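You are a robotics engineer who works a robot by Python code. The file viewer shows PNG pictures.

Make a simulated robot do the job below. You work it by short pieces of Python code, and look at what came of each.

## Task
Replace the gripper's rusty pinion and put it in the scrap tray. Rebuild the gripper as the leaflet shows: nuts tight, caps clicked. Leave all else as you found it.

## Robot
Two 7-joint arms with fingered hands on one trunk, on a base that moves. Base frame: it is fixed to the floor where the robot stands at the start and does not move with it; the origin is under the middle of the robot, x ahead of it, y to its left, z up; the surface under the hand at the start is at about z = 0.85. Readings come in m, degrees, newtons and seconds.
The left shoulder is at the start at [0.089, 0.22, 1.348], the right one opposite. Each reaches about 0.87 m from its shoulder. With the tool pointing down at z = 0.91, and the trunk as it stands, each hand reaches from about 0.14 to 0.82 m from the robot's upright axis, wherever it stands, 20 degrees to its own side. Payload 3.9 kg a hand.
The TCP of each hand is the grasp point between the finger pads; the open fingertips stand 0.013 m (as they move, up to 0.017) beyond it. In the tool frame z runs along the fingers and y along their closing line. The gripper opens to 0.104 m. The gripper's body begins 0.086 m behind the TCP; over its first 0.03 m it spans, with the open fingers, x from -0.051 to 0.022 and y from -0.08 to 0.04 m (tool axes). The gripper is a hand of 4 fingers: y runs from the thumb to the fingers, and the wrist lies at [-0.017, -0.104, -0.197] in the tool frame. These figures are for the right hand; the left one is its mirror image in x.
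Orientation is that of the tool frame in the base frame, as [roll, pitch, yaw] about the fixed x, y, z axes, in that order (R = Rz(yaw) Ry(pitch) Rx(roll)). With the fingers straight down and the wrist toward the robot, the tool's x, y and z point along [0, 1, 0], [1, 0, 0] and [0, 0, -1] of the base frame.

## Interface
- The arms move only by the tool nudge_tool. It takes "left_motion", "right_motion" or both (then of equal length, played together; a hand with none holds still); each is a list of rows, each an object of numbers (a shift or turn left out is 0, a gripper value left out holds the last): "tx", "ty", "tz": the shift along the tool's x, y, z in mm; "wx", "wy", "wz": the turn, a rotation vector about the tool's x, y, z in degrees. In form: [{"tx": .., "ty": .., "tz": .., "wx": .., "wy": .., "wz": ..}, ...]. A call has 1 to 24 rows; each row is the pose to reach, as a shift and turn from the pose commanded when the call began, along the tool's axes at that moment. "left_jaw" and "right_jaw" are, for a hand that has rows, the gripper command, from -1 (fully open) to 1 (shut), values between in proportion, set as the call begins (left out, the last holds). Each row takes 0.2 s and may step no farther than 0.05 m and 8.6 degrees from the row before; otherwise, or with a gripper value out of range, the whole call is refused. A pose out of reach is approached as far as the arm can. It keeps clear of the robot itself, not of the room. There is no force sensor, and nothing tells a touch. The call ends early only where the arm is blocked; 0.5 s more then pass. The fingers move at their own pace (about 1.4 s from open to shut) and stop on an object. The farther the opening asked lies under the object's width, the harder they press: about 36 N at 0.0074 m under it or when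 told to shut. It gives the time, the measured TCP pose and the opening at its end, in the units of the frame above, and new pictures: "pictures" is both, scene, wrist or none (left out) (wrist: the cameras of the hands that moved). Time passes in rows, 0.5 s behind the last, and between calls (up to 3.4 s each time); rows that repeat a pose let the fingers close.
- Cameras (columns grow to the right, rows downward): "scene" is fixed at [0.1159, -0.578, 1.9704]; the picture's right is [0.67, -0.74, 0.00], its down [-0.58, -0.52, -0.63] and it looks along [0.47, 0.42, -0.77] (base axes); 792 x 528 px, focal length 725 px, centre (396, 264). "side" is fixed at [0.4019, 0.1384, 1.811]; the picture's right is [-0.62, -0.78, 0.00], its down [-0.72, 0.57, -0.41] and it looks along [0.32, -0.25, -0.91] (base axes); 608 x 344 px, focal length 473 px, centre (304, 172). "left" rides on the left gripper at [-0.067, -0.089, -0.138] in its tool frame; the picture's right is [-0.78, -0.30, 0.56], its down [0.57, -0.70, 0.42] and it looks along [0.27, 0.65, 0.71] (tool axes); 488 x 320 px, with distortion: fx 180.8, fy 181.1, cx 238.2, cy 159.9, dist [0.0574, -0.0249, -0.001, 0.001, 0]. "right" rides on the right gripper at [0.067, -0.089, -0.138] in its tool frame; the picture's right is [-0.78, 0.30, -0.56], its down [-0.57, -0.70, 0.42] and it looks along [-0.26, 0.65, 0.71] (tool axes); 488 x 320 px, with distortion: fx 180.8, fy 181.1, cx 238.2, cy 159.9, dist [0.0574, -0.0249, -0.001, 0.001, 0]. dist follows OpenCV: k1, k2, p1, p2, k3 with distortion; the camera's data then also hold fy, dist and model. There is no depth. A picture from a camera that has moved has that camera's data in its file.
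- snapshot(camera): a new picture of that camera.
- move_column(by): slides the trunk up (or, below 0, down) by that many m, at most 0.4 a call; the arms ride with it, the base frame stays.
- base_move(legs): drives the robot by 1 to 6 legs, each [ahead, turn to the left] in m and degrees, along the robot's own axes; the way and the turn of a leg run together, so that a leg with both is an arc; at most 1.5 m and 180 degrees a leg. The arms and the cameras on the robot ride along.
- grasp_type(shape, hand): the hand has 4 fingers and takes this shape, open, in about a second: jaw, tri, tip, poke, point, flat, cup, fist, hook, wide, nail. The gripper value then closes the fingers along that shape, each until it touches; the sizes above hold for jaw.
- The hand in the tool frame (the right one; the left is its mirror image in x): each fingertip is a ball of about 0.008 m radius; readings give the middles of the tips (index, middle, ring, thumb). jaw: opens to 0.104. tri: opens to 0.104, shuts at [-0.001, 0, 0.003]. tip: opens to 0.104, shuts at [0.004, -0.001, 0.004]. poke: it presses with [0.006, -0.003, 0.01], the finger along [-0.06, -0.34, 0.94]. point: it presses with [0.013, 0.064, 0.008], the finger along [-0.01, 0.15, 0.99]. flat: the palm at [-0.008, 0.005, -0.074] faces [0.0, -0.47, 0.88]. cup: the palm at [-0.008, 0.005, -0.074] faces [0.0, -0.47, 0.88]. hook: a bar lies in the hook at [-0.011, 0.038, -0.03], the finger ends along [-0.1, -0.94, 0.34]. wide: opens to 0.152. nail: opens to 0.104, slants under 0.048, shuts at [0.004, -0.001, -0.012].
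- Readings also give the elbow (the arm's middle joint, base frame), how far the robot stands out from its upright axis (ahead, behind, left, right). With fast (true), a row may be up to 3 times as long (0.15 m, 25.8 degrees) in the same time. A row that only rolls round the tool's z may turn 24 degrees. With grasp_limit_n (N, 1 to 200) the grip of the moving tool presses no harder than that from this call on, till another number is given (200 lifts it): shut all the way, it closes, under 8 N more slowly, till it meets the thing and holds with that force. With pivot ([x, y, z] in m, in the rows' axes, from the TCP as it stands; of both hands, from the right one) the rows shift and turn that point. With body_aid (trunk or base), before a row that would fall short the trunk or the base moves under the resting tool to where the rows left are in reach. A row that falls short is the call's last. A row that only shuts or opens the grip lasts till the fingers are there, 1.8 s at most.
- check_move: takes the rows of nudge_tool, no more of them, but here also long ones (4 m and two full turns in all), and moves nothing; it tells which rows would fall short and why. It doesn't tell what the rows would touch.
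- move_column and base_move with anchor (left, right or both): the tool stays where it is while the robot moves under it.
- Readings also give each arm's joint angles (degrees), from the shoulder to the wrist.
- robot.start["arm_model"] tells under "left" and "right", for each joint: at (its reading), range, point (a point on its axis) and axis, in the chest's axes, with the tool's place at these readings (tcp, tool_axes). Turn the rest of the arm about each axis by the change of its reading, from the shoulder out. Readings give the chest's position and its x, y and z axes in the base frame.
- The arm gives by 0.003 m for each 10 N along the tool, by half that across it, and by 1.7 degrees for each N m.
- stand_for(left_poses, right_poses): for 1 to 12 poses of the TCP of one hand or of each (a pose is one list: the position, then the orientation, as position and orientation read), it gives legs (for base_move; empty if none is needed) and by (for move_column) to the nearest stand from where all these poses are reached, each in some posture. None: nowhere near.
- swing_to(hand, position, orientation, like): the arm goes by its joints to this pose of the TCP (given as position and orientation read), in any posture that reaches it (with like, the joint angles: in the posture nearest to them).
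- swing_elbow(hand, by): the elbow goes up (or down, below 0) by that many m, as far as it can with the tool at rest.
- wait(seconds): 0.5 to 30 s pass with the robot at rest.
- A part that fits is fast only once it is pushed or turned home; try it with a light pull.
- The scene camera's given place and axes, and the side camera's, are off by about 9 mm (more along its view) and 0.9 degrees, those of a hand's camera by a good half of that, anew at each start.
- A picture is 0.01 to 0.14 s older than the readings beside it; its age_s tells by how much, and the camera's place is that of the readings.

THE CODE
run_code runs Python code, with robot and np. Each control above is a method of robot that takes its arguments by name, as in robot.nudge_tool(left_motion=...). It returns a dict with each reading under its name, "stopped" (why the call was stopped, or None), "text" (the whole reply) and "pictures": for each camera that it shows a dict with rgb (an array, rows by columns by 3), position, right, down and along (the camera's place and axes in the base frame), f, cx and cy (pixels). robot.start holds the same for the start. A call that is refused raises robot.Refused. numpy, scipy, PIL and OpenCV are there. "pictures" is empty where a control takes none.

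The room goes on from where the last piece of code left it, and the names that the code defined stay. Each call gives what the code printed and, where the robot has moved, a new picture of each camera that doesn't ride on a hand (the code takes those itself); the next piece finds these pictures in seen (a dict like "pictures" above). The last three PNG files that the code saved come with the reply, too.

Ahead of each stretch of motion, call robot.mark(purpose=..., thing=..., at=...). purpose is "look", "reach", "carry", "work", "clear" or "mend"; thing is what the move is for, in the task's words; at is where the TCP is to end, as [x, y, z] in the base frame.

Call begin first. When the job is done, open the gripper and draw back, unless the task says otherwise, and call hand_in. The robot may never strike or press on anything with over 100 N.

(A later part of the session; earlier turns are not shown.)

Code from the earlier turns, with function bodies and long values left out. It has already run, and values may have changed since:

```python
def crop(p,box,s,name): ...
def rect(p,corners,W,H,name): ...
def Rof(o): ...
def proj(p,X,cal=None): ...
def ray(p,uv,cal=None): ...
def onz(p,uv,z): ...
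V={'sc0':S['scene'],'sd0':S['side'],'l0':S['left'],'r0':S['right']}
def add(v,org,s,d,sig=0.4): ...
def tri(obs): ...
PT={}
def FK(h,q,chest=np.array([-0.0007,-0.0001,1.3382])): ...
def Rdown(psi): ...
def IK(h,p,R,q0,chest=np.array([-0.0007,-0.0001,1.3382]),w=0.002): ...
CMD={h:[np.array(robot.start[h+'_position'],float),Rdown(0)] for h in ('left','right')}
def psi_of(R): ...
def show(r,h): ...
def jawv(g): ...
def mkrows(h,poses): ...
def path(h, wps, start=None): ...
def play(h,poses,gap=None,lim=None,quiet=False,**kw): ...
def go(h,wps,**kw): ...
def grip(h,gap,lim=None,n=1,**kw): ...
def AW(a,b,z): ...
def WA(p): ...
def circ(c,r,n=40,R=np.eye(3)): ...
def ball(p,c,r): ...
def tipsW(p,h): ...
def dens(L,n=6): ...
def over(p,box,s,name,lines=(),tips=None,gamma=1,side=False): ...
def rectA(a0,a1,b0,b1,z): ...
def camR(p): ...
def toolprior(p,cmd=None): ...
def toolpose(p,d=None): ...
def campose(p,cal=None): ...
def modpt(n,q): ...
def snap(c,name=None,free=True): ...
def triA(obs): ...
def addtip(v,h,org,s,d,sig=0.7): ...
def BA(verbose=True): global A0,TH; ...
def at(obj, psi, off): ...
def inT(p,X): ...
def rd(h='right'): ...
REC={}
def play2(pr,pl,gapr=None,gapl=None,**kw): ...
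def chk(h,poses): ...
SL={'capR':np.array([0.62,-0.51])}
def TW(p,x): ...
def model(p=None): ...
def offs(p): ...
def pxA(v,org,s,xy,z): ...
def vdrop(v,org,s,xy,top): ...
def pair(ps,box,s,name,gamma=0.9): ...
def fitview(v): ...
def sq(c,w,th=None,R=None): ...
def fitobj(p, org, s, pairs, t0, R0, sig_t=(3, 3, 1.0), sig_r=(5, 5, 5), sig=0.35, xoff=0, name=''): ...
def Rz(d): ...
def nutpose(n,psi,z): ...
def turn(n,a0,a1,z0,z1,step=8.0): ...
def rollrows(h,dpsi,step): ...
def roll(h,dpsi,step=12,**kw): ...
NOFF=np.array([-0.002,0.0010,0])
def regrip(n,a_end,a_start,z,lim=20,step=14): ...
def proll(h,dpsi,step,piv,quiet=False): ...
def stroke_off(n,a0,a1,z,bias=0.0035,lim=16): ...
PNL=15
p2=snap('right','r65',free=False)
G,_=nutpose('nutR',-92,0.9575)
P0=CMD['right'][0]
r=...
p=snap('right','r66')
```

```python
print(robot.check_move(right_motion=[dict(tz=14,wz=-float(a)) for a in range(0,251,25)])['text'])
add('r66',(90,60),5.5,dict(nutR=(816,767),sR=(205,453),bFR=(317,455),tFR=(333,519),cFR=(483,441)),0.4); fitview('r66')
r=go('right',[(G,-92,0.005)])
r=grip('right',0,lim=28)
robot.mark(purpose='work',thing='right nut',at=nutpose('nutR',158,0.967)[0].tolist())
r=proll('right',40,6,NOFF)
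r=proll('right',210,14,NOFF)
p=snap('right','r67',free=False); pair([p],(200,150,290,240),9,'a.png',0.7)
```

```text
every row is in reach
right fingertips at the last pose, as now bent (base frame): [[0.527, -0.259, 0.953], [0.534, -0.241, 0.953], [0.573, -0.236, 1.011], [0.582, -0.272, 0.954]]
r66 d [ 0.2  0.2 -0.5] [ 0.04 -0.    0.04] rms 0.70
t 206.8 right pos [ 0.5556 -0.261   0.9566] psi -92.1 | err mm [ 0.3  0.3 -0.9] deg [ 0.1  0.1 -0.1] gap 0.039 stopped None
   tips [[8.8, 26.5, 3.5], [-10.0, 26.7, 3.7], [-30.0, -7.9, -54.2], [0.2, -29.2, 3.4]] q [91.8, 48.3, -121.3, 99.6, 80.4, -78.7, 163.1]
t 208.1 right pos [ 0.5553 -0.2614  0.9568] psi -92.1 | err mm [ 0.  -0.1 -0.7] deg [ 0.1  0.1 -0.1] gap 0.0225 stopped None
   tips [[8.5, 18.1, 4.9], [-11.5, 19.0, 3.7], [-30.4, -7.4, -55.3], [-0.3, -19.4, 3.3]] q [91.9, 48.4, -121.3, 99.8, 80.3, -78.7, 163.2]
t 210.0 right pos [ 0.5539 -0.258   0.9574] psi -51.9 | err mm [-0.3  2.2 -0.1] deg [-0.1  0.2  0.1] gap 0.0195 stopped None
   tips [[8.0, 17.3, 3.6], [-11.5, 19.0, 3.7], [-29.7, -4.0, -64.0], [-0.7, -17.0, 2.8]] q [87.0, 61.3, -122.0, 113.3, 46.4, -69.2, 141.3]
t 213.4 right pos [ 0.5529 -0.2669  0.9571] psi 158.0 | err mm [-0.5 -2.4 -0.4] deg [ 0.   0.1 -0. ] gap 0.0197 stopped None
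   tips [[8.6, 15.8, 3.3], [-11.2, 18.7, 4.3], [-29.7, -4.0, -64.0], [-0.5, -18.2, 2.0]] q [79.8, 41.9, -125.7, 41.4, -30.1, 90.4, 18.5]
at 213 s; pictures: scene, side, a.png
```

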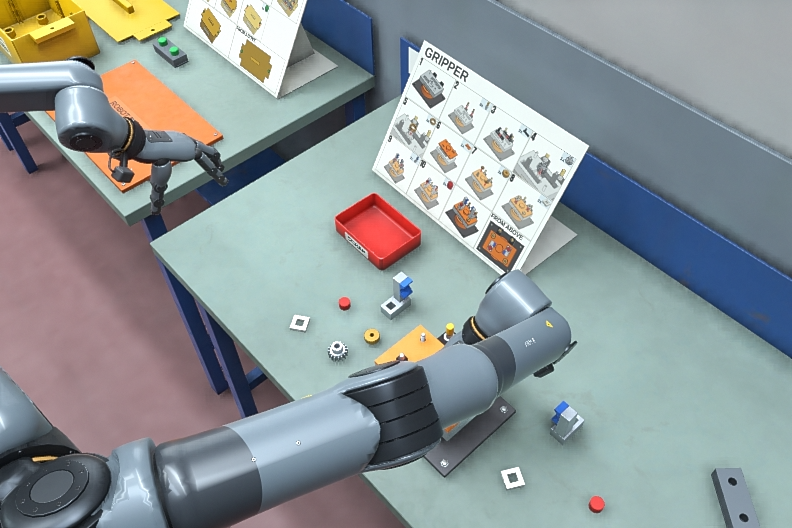

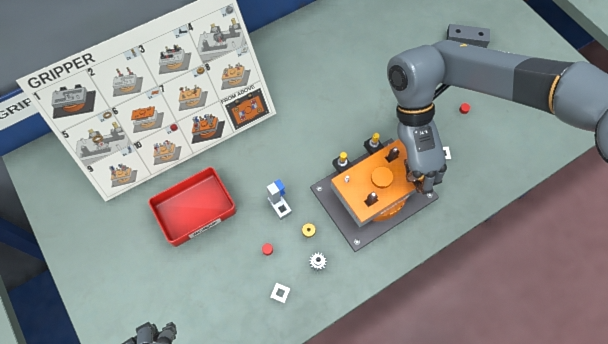

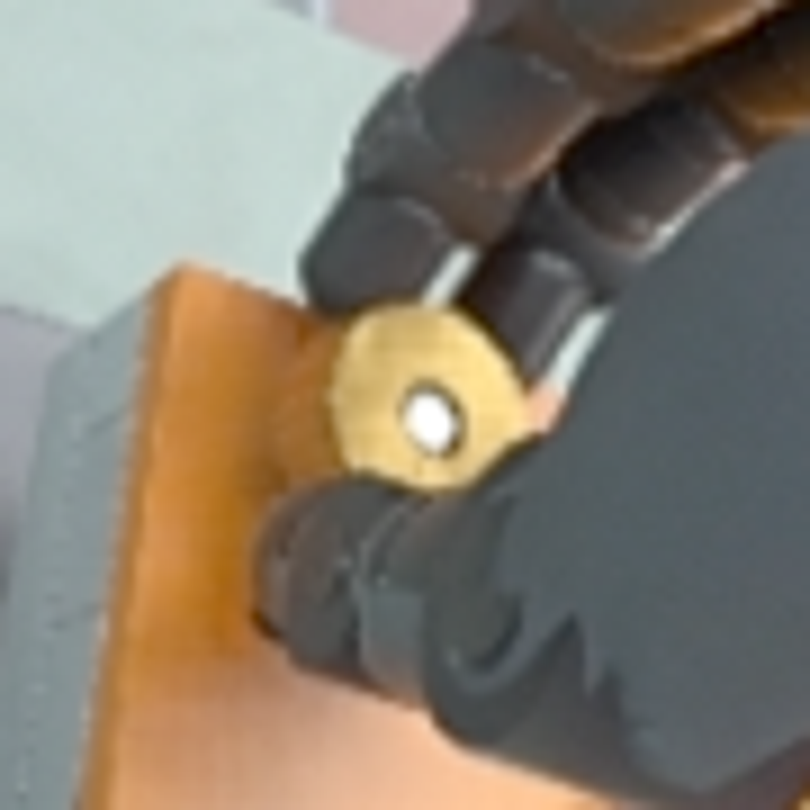

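```python
ps=[]
for k in range(1,6):
    e=stroke_off('nutR',-92,158,0.9574+0.00087*k,0.0045 if k==5 else 0.001,lim=14)
    ps.append(snap('right',free=False)); print(k+1,'strokes, z err',round(e*1000,1))
pair(ps,(225,175,270,215),8,'a.png',0.7)
```

```text
t 226.2 right pos [ 0.5535 -0.2658  0.9591] psi 158.1 | err mm [ 0.1 -1.3 -0.2] deg [0.1 0.2 0.1] gap 0.0225 stopped None
   tips [[7.6, 17.5, 3.7], [-11.2, 19.5, 3.7], [-30.4, -4.1, -65.4], [0.4, -19.3, 2.0]] q [81.3, 42.5, -126.7, 42.9, -29.4, 90.5, 18.7]
2 strokes, z err -0.2
t 237.2 right pos [ 0.5539 -0.2645  0.9604] psi 158.0 | err mm [ 0.5 -0.   0.3] deg [-0.1  0.3 -0. ] gap 0.0185 stopped None
   tips [[7.9, 17.4, 3.8], [-11.1, 17.7, 3.6], [-30.8, -3.4, -65.0], [1.2, -18.7, 2.6]] q [80.4, 42.0, -125.9, 41.9, -30.0, 90.6, 18.7]
3 strokes, z err 0.3
t 248.7 right pos [ 0.5532 -0.2648  0.9613] psi 157.9 | err mm [-0.2 -0.3  0.3] deg [ 0.1  0.1 -0.1] gap 0.0195 stopped None
   tips [[8.7, 17.4, 4.3], [-10.9, 18.5, 4.1], [-30.5, -4.4, -63.6], [0.1, -19.3, 2.8]] q [80.4, 42.8, -124.5, 42.5, -31.0, 90.8, 19.2]
4 strokes, z err 0.3
t 260.0 right pos [ 0.5529 -0.2665  0.962 ] psi 158.1 | err mm [-0.5 -2.   0.1] deg [0.1 0.3 0.1] gap 0.0189 stopped None
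   tips [[8.1, 15.3, 4.1], [-10.3, 18.2, 4.6], [-29.3, -4.2, -63.5], [0.6, -18.8, 3.0]] q [80.5, 42.8, -125.1, 42.5, -30.6, 90.9, 18.7]
5 strokes, z err 0.1
t 271.2 right pos [ 0.5522 -0.264   0.9653] psi 158.3 | err mm [-1.2  0.5 -0.9] deg [0.4 0.1 0.3] gap 0.0212 stopped None
   tips [[7.8, 17.8, 3.3], [-11.4, 16.4, 4.1], [-30.3, -4.6, -63.8], [-0.2, -20.1, 3.9]] q [80.8, 43.0, -124.8, 43.0, -31.0, 90.7, 19.1]
6 strokes, z err -0.9
at 271 s; pictures: scene, side, a.png
```

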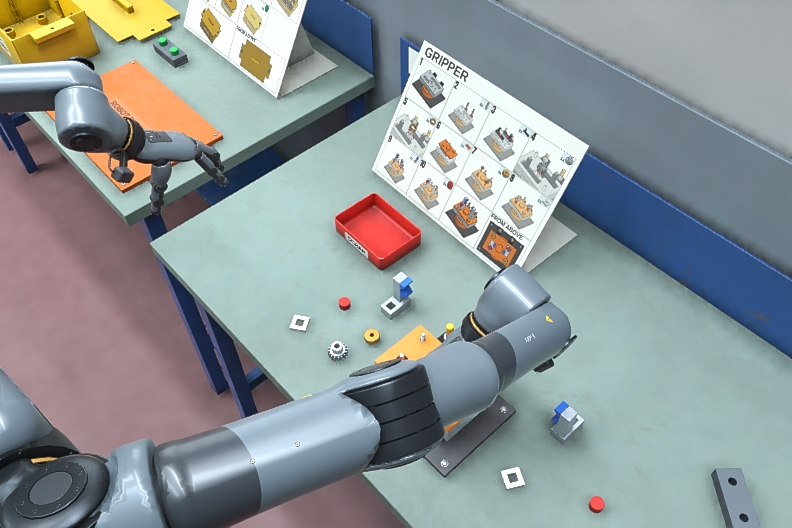

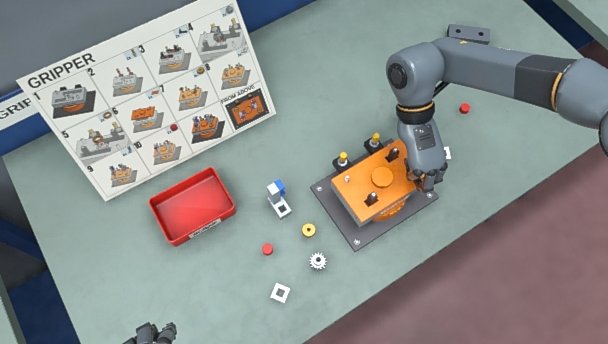

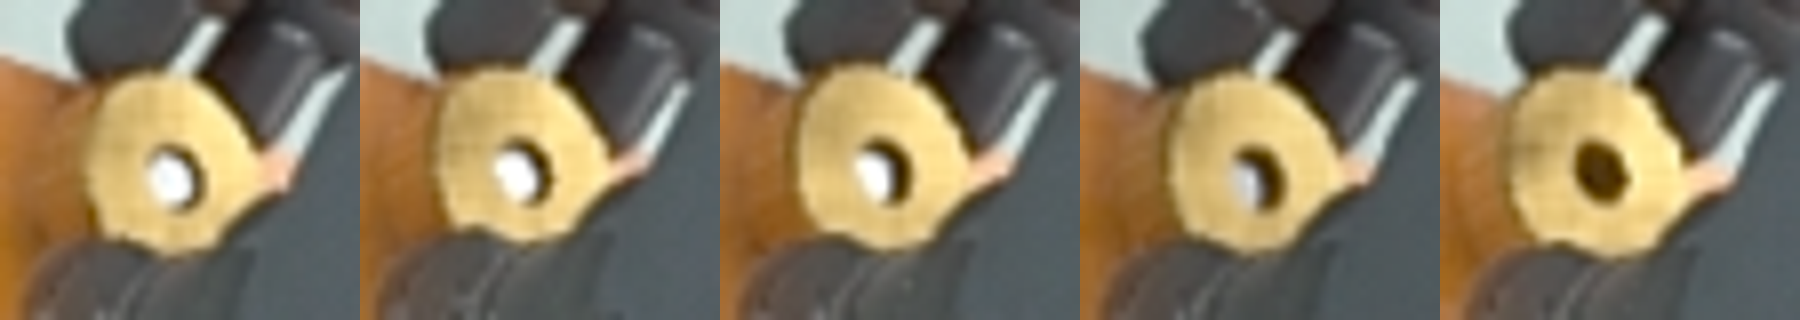

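```python
r=play('right',[nutpose('nutR',158,z) for z in(0.968,0.970)])
assert r['right_position'][2]>0.9682
r=play('right',[nutpose('nutR',158,z) for z in(0.974,0.978,0.982,0.987)])
p=snap('right','r68')
over(p,(190,150,290,250),7,'a.png',[circ(PT['nutR'],0.004),circ(PT['nutR']-[0,0,0.0165],0.004)],gamma=0.7,side=True)
```

```text
t 272.0 right pos [ 0.5535 -0.2635  0.9686] psi 158.0 | err mm [ 0.1  1.  -1.4] deg [0.  0.1 0. ] gap 0.0213 stopped None
   tips [[7.8, 17.8, 3.3], [-11.4, 16.4, 4.1], [-30.3, -4.6, -63.8], [0.3, -20.0, 2.7]] q [81.3, 43.3, -124.7, 43.5, -31.1, 90.9, 19.5]
t 273.3 right pos [ 0.5536 -0.2639  0.9877] psi 158.0 | err mm [0.2 0.6 0.7] deg [0.  0.1 0. ] gap 0.02 stopped None
   tips [[7.8, 17.8, 3.3], [-11.4, 16.4, 4.1], [-30.3, -4.6, -63.8], [-0.2, -19.5, 3.2]] q [83.2, 45.1, -124.3, 45.9, -31.7, 91.5, 20.5]
at 273 s; pictures: scene, side, a.png
```

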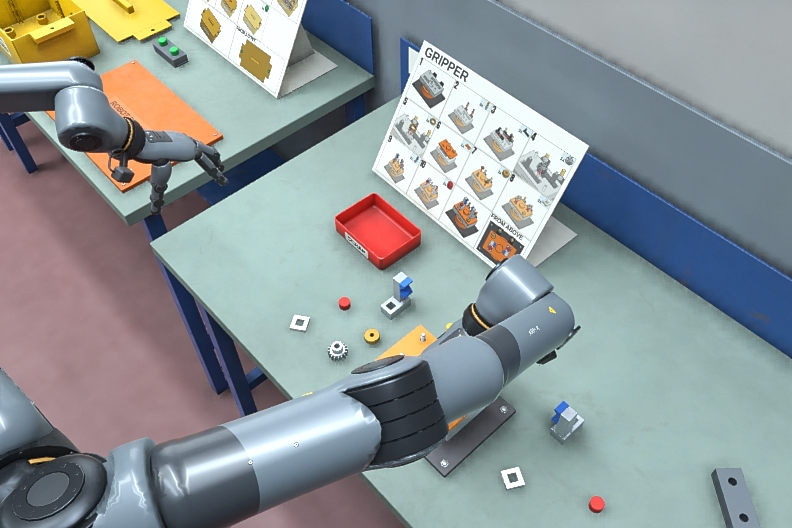

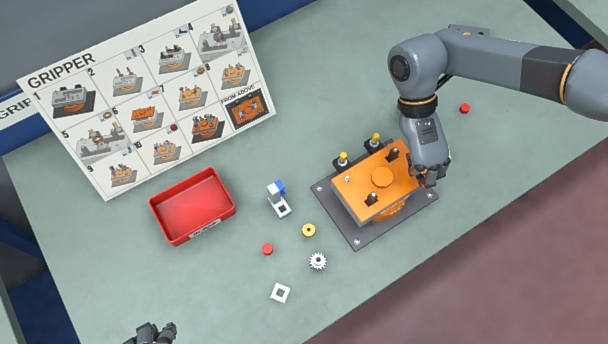

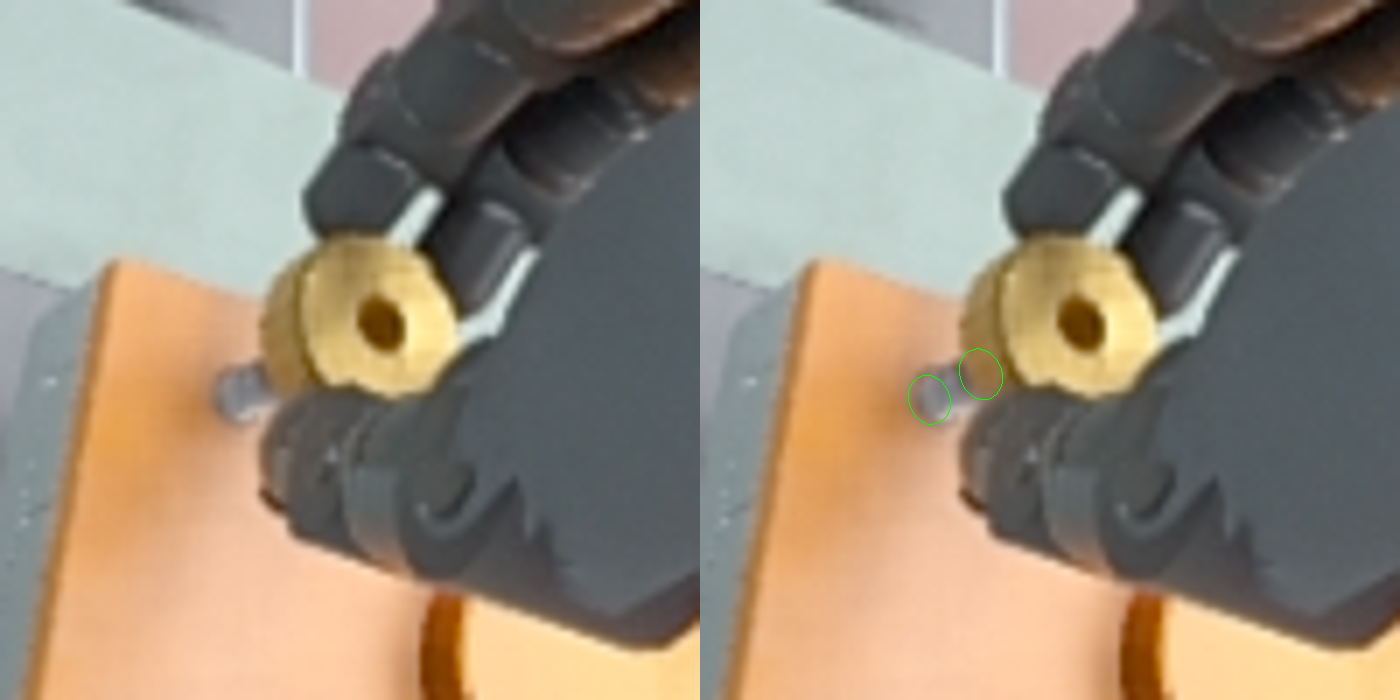

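```python
SL['nutR']=np.array([0.465,-0.36]); PNR=85
G=CMD['right'][0].copy()
robot.mark(purpose='carry',thing='right nut',at=[*SL['nutR'],0.867])
r=go('right',[(G+[-0.006,-0.008,0.008],152,0.015),((0.475,-0.35,0.985),108,0.03),((*SL['nutR'],0.93),PNR,0.03),((*SL['nutR'],0.879),PNR,0.02),((*SL['nutR'],0.871),PNR,0.004),((*SL['nutR'],0.8673),PNR,0.002)])
robot.mark(purpose='clear',thing='right nut',at=[*SL['nutR'],0.90])
r=grip('right',0.039)
REC['nutR_tab']=(CMD['right'][0].copy(),CMD['right'][1].copy())
p2=snap('right','r70',free=False)
pair([V['r65'],p2],(205,150,295,245),7,'a.png',0.8)
s=snap('scene','sc70'); d=snap('side','sd70'); crop(d,(330,130,435,230),12,'b.png')
```

```text
t 277.0 right pos [ 0.4638 -0.3606  0.8657] psi 85.3 | err mm [-1.2 -0.6 -1.6] deg [-0.2  0.   0.3] gap 0.0217 stopped None
   tips [[7.8, 17.8, 3.3], [-11.1, 17.2, 2.5], [-30.3, -4.6, -63.8], [-1.0, -20.4, 3.7]] q [60.3, 74.8, -116.8, 75.0, -9.0, 45.8, 48.5]
t 278.5 right pos [ 0.4639 -0.3608  0.8662] psi 85.3 | err mm [-1.1 -0.8 -1.1] deg [-0.2  0.   0.3] gap 0.0383 stopped None
   tips [[9.0, 26.7, 4.3], [-11.9, 27.3, 4.2], [-30.2, -7.3, -55.3], [-0.3, -28.0, 3.2]] q [60.4, 74.9, -116.8, 75.0, -9.0, 45.8, 48.6]
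at 279 s; pictures: scene, side, a.png, b.png
```

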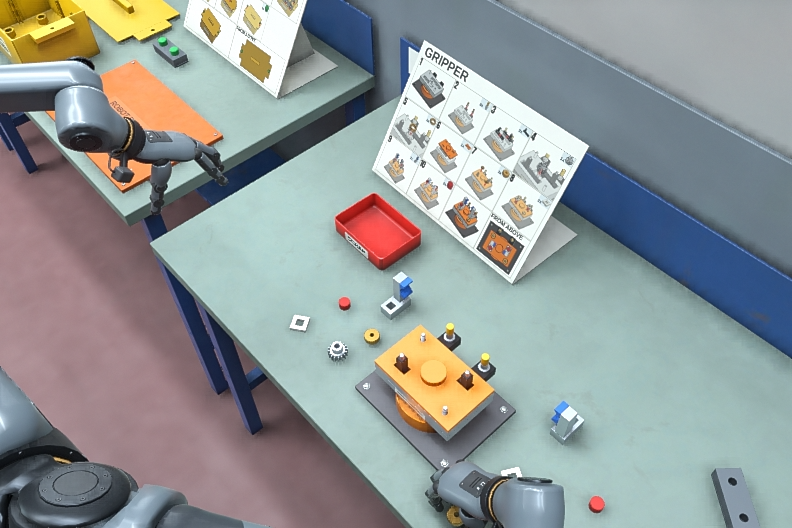

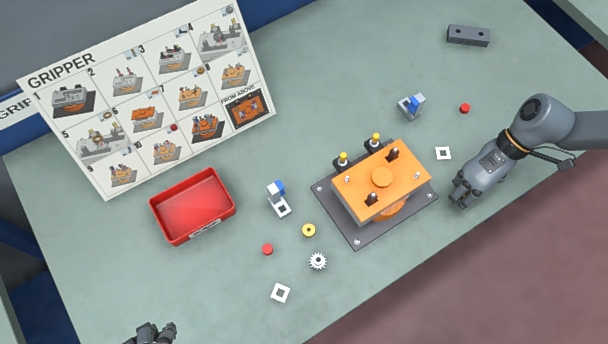

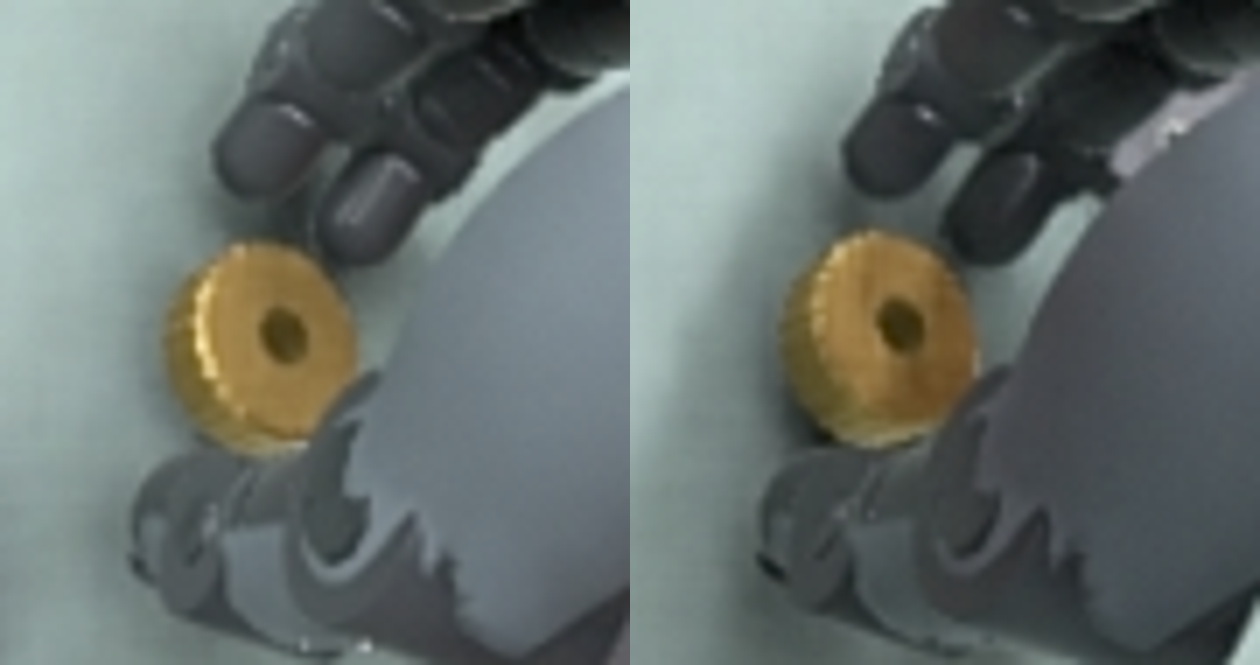

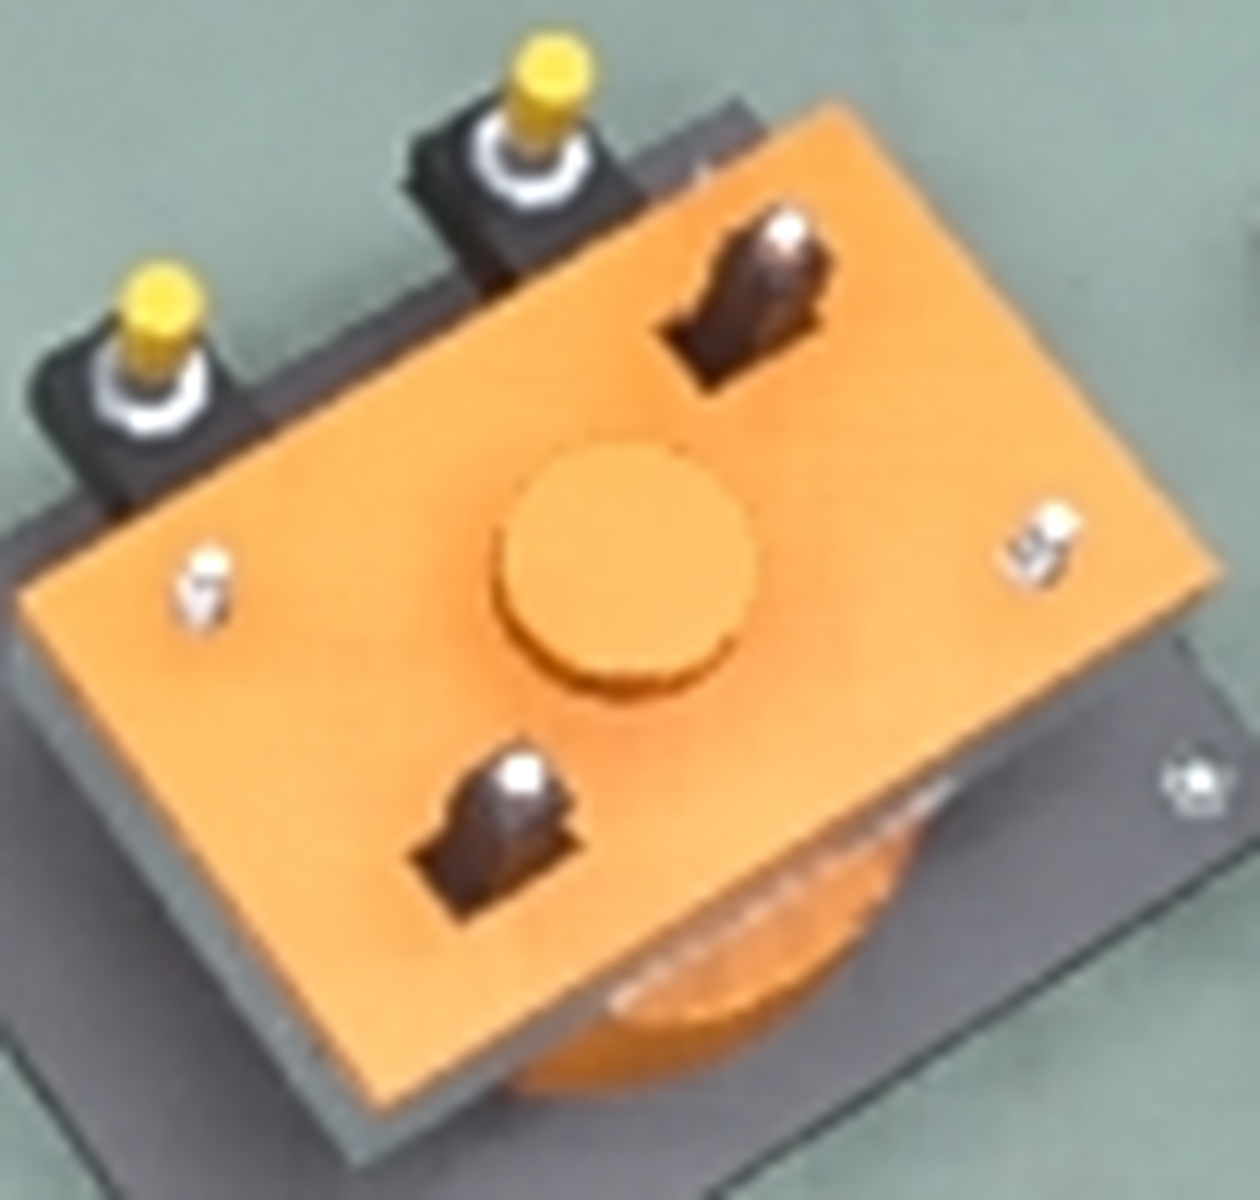

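```python
PC=14
G=at(AW(0,0,0),PC,[-0.0015,0.0005,0]); G[2]=0.9555
robot.mark(purpose='reach',thing='cover',at=G.tolist())
P0=CMD['right'][0]
r=go('right',[(P0+[0,0,0.025],PNR,0.025),((0.468,-0.355,0.97),68,0.04),((0.50,-0.31,1.005),48,0.035),((G[0]-0.005,G[1]-0.005,1.003),PC,0.035),(G+[0,0,0.02],PC,0.015),(G+[0,0,0.008],PC,0.012)],gap=0.053)
p=snap('right','r71')
B=AW(0,0,0.951)
over(p,(70,70,320,320),5.5,'a.png',model()+[circ(PT['nutR'],0.004),circ(PT['nutL'],0.004),circ(B,0.021),circ(B-[0,0,0.01],0.021),circ(PT['pinL'],0.0035),circ(PT['pinR'],0.0035),circ(PT['sL'],0.006),circ(PT['sR'],0.006)],tips='right',gamma=1)
```

```text
t 282.3 right pos [ 0.5932 -0.2048  0.9627] psi 14.2 | err mm [ 0.6 -0.1 -0.8] deg [-0.1 -0.1  0.2] gap 0.0505 stopped None
   tips [[10.3, 33.7, 4.2], [-11.0, 33.9, 4.3], [-30.3, -7.1, -54.4], [0.4, -35.4, 2.2]] q [90.4, 65.9, -130.1, 105.6, 17.2, -22.4, 104.0]
at 282 s; pictures: scene, side, a.png
```

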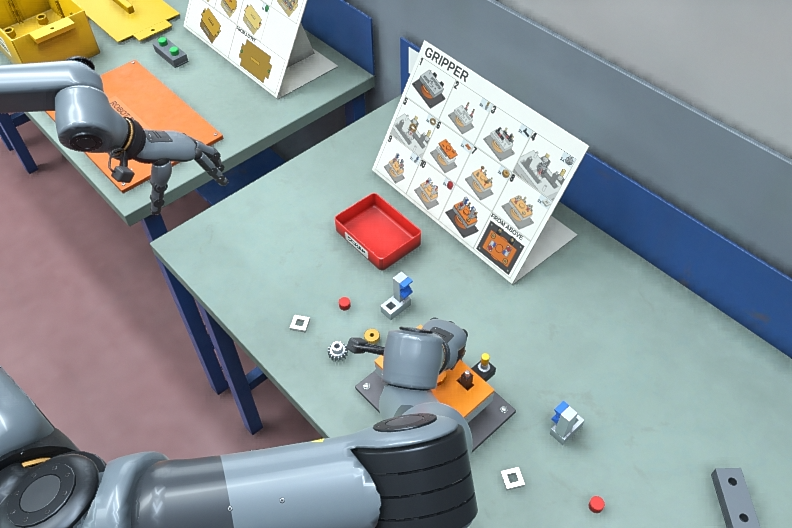

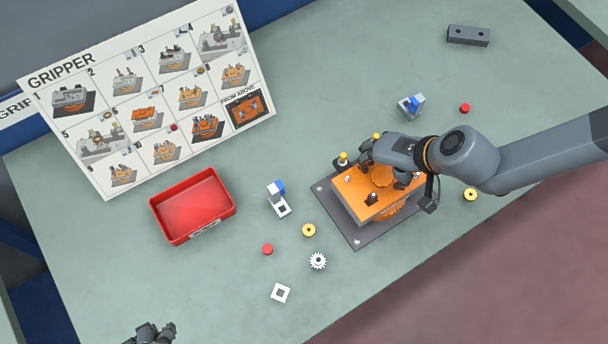

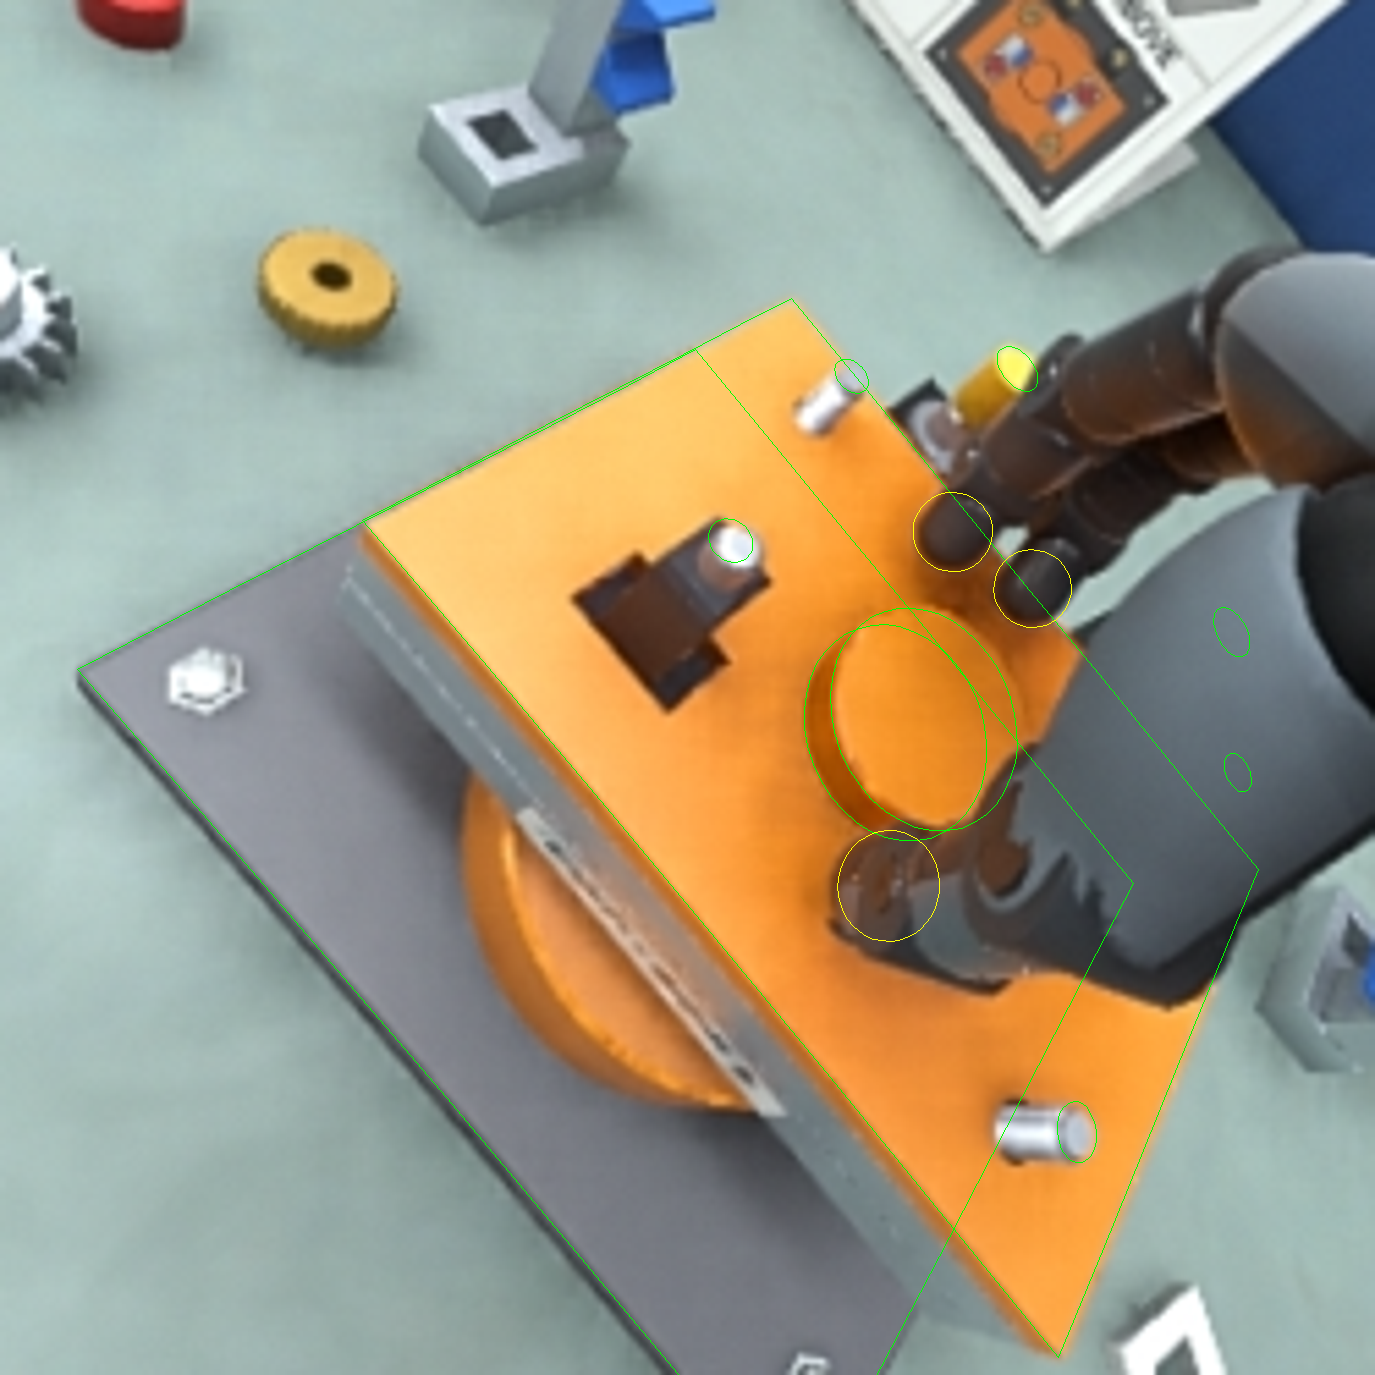

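```python
add('r71',(70,70),5.5,dict(bNL=(77,669),tNL=(205,680),cNL=(365,522),cFL=(792,299),cNR=(1060,1356),nutR=(1075,1133),nutL=(850,377),lfBR=(1047,255),nutLt=(331,275)),0.4); fitview('r71')
add('r65',(205,150),9,dict(nutLt=(1176-810,431)),0.3)
r=go('right',[(G,PC,0.004)])
r=grip('right',0,lim=12)
p=snap('right','r72',free=False)
REC['cover_on']=(CMD['right'][0].copy(),CMD['right'][1].copy())
robot.mark(purpose='work',thing='cover',at=(G+[0,0,0.05]).tolist())
r=go('right',[(G+[0,0,0.006],PC,0.0015)])
p2=snap('right','r73',free=False)
pair([p,p2],(120,110,290,320),5.4,'a.png',1.0)
```

```text
r71 d [-0.1  0.1  0.3] [-0.   -0.01  0.01] rms 0.51
t 283.0 right pos [ 0.5933 -0.2049  0.9551] psi 14.2 | err mm [ 0.7 -0.2 -0.4] deg [-0.  -0.2  0.2] gap 0.0508 stopped None
   tips [[10.3, 33.7, 4.2], [-11.0, 33.9, 4.3], [-30.3, -7.1, -54.4], [0.4, -35.4, 2.2]] q [88.7, 65.4, -129.2, 104.4, 16.2, -22.2, 104.4]
t 283.7 right pos [ 0.5923 -0.2044  0.9563] psi 14.2 | err mm [-0.3  0.3  0.8] deg [-0.1 -0.1  0.2] gap 0.0393 stopped None
   tips [[9.6, 26.4, 3.8], [-10.6, 27.1, 3.5], [-30.3, -7.1, -54.4], [0.3, -29.3, 3.1]] q [88.9, 65.4, -129.3, 104.5, 16.4, -22.2, 104.3]
t 285.0 right pos [ 0.5932 -0.2053  0.9589] psi 13.9 | err mm [ 0.6 -0.6 -2.6] deg [-0.   0.  -0.1] gap 0.0344 stopped None
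   tips [[8.8, 24.7, 4.5], [-10.6, 24.6, 4.7], [-29.3, -6.1, -62.1], [-1.0, -27.1, 3.1]] q [86.7, 66.5, -126.2, 105.2, 18.7, -23.6, 100.4]
at 285 s; pictures: scene, side, a.png
```

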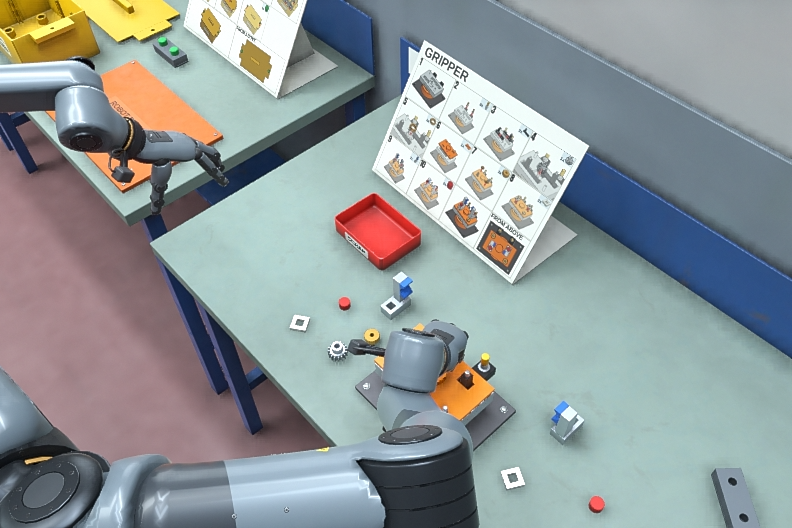

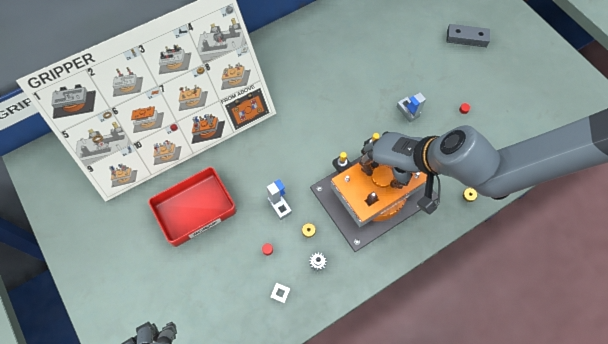

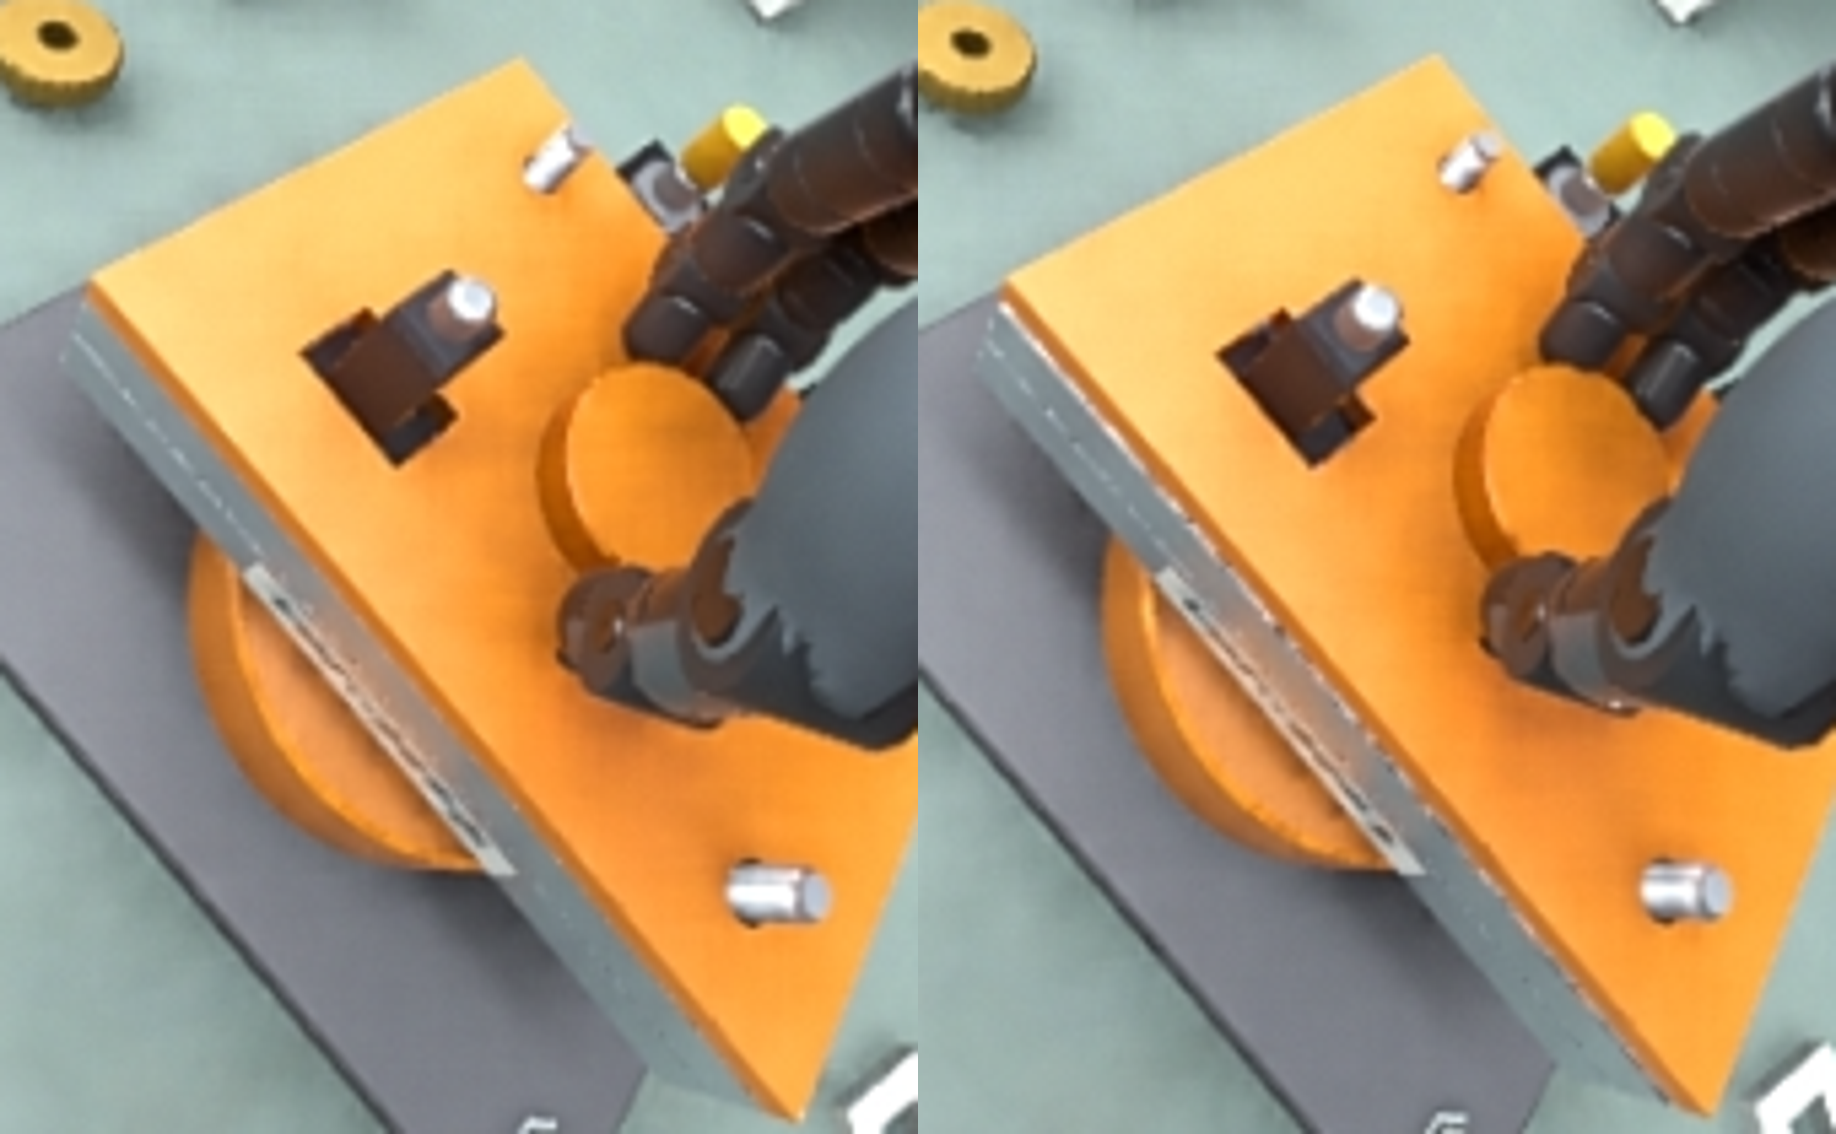

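```python
r=go('right',[(G+[0,0,0.026],PC,0.0025)])
p3=snap('right','r74',free=False)
pair([p2,p3],(120,110,290,320),5.4,'a.png',1.0)
```

```text
t 287.0 right pos [ 0.593  -0.205   0.9787] psi 14.0 | err mm [ 0.4 -0.3 -2.8] deg [0.1 0.  0. ] gap 0.0344 stopped None
   tips [[8.8, 24.7, 4.5], [-10.6, 24.6, 4.7], [-30.3, -4.5, -64.7], [-1.0, -27.1, 3.1]] q [89.2, 69.2, -125.4, 108.7, 24.6, -24.9, 94.6]
at 287 s; pictures: scene, side, a.png
```

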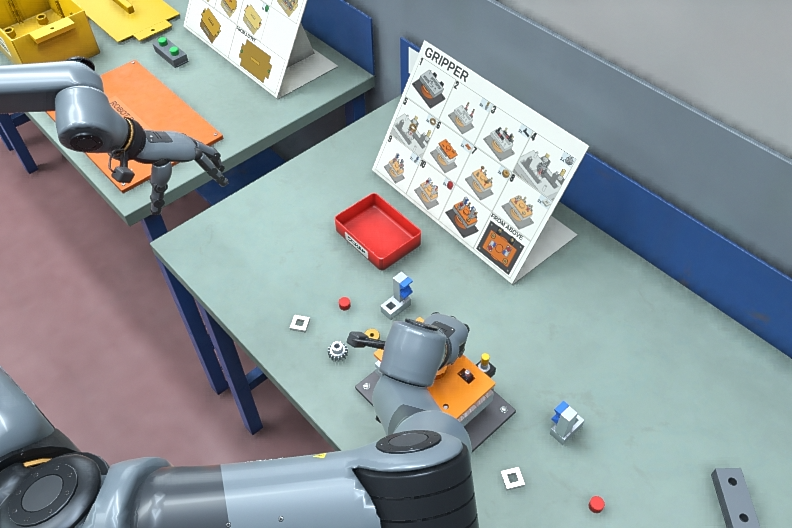

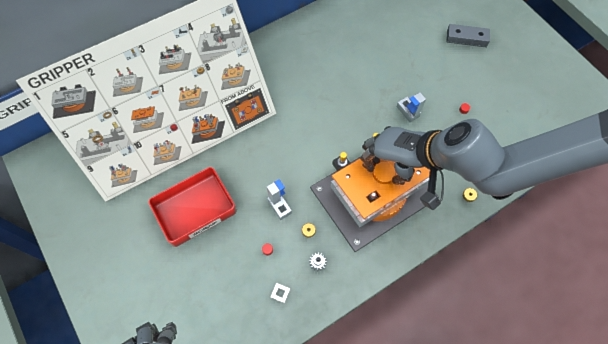

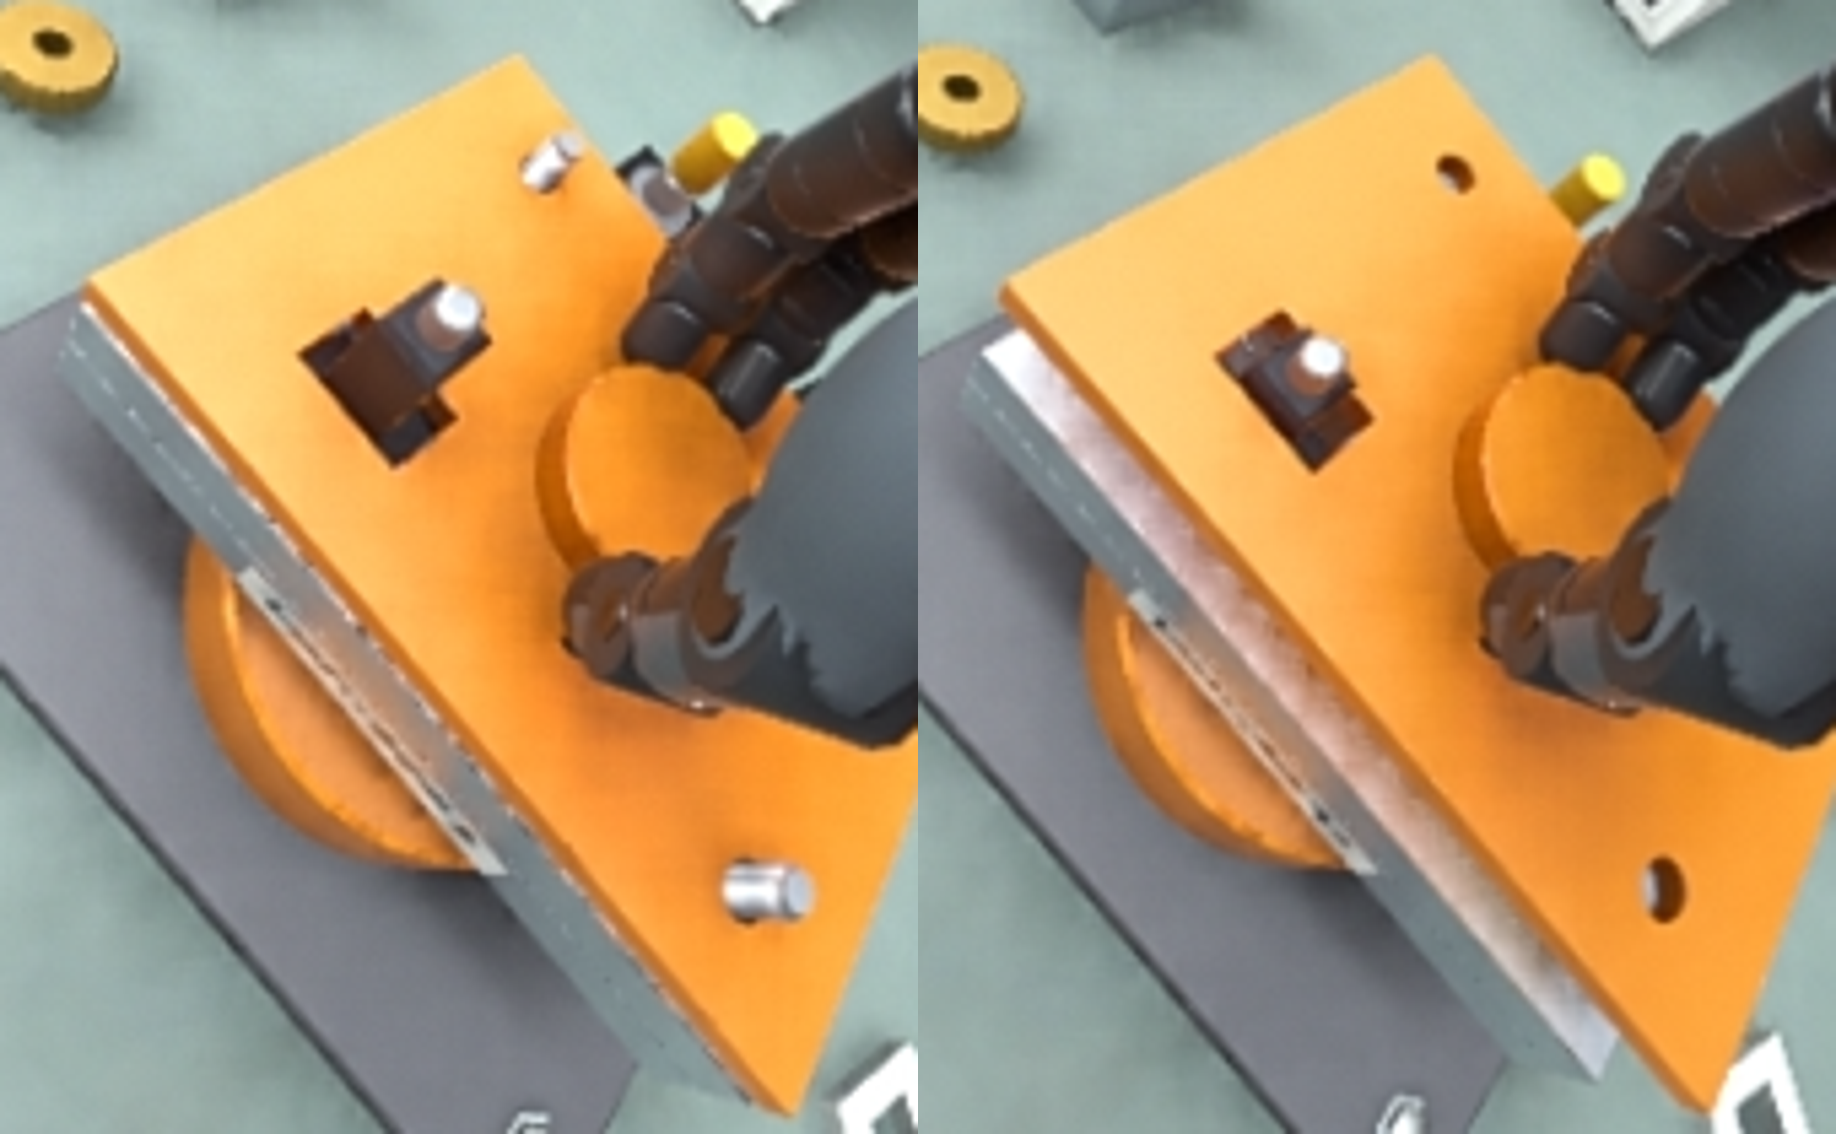

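```python
r=go('right',[(G+[0,0,0.046],PC,0.004),(G+[0,0,0.058],PC,0.006)])
p4=snap('right','r75',free=False)
REC['cover_hover']=(CMD['right'][0].copy(),CMD['right'][1].copy())
SL['cover']=np.array([0.48,-0.50])
robot.mark(purpose='carry',thing='cover',at=[*SL['cover'],0.87])
r=go('right',[((0.588,-0.22,1.016),PC,0.008),((0.575,-0.26,1.016),PC,0.016),((0.52,-0.42,1.01),PC,0.024),((0.485,-0.49,0.96),PC,0.022),((*SL['cover'],0.90),PC,0.018),((*SL['cover'],0.882),PC,0.009)])
p5=snap('right','r76',free=False)
pair([p4,p5],(120,110,290,320),5,'a.png',1.0)
s=snap('scene','sc76'); d=snap('side','sd76'); crop(s,(370,315,505,445),10,'b.png'); crop(d,(325,130,440,232),12,'c.png')
```

```text
t 288.7 right pos [ 0.5924 -0.2043  1.0129] psi 14.0 | err mm [-0.2  0.4 -0.6] deg [ 0.1 -0.1 -0. ] gap 0.0344 stopped None
   tips [[8.8, 24.7, 4.5], [-10.6, 24.6, 4.7], [-30.3, -4.5, -64.7], [-1.0, -27.1, 3.1]] q [93.5, 72.2, -125.2, 112.7, 32.1, -26.5, 88.0]
t 295.5 right pos [ 0.4805 -0.5005  0.8817] psi 14.1 | err mm [ 0.5 -0.5 -0.3] deg [-0.   0.   0.1] gap 0.0344 stopped None
   tips [[8.8, 24.7, 4.5], [-10.6, 24.6, 4.7], [-30.3, -4.5, -64.7], [-1.0, -27.1, 3.1]] q [56.3, 92.1, -109.1, 97.4, 86.4, 3.1, 7.2]
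at 295 s; pictures: scene, side, a.png, b.png, c.png
```

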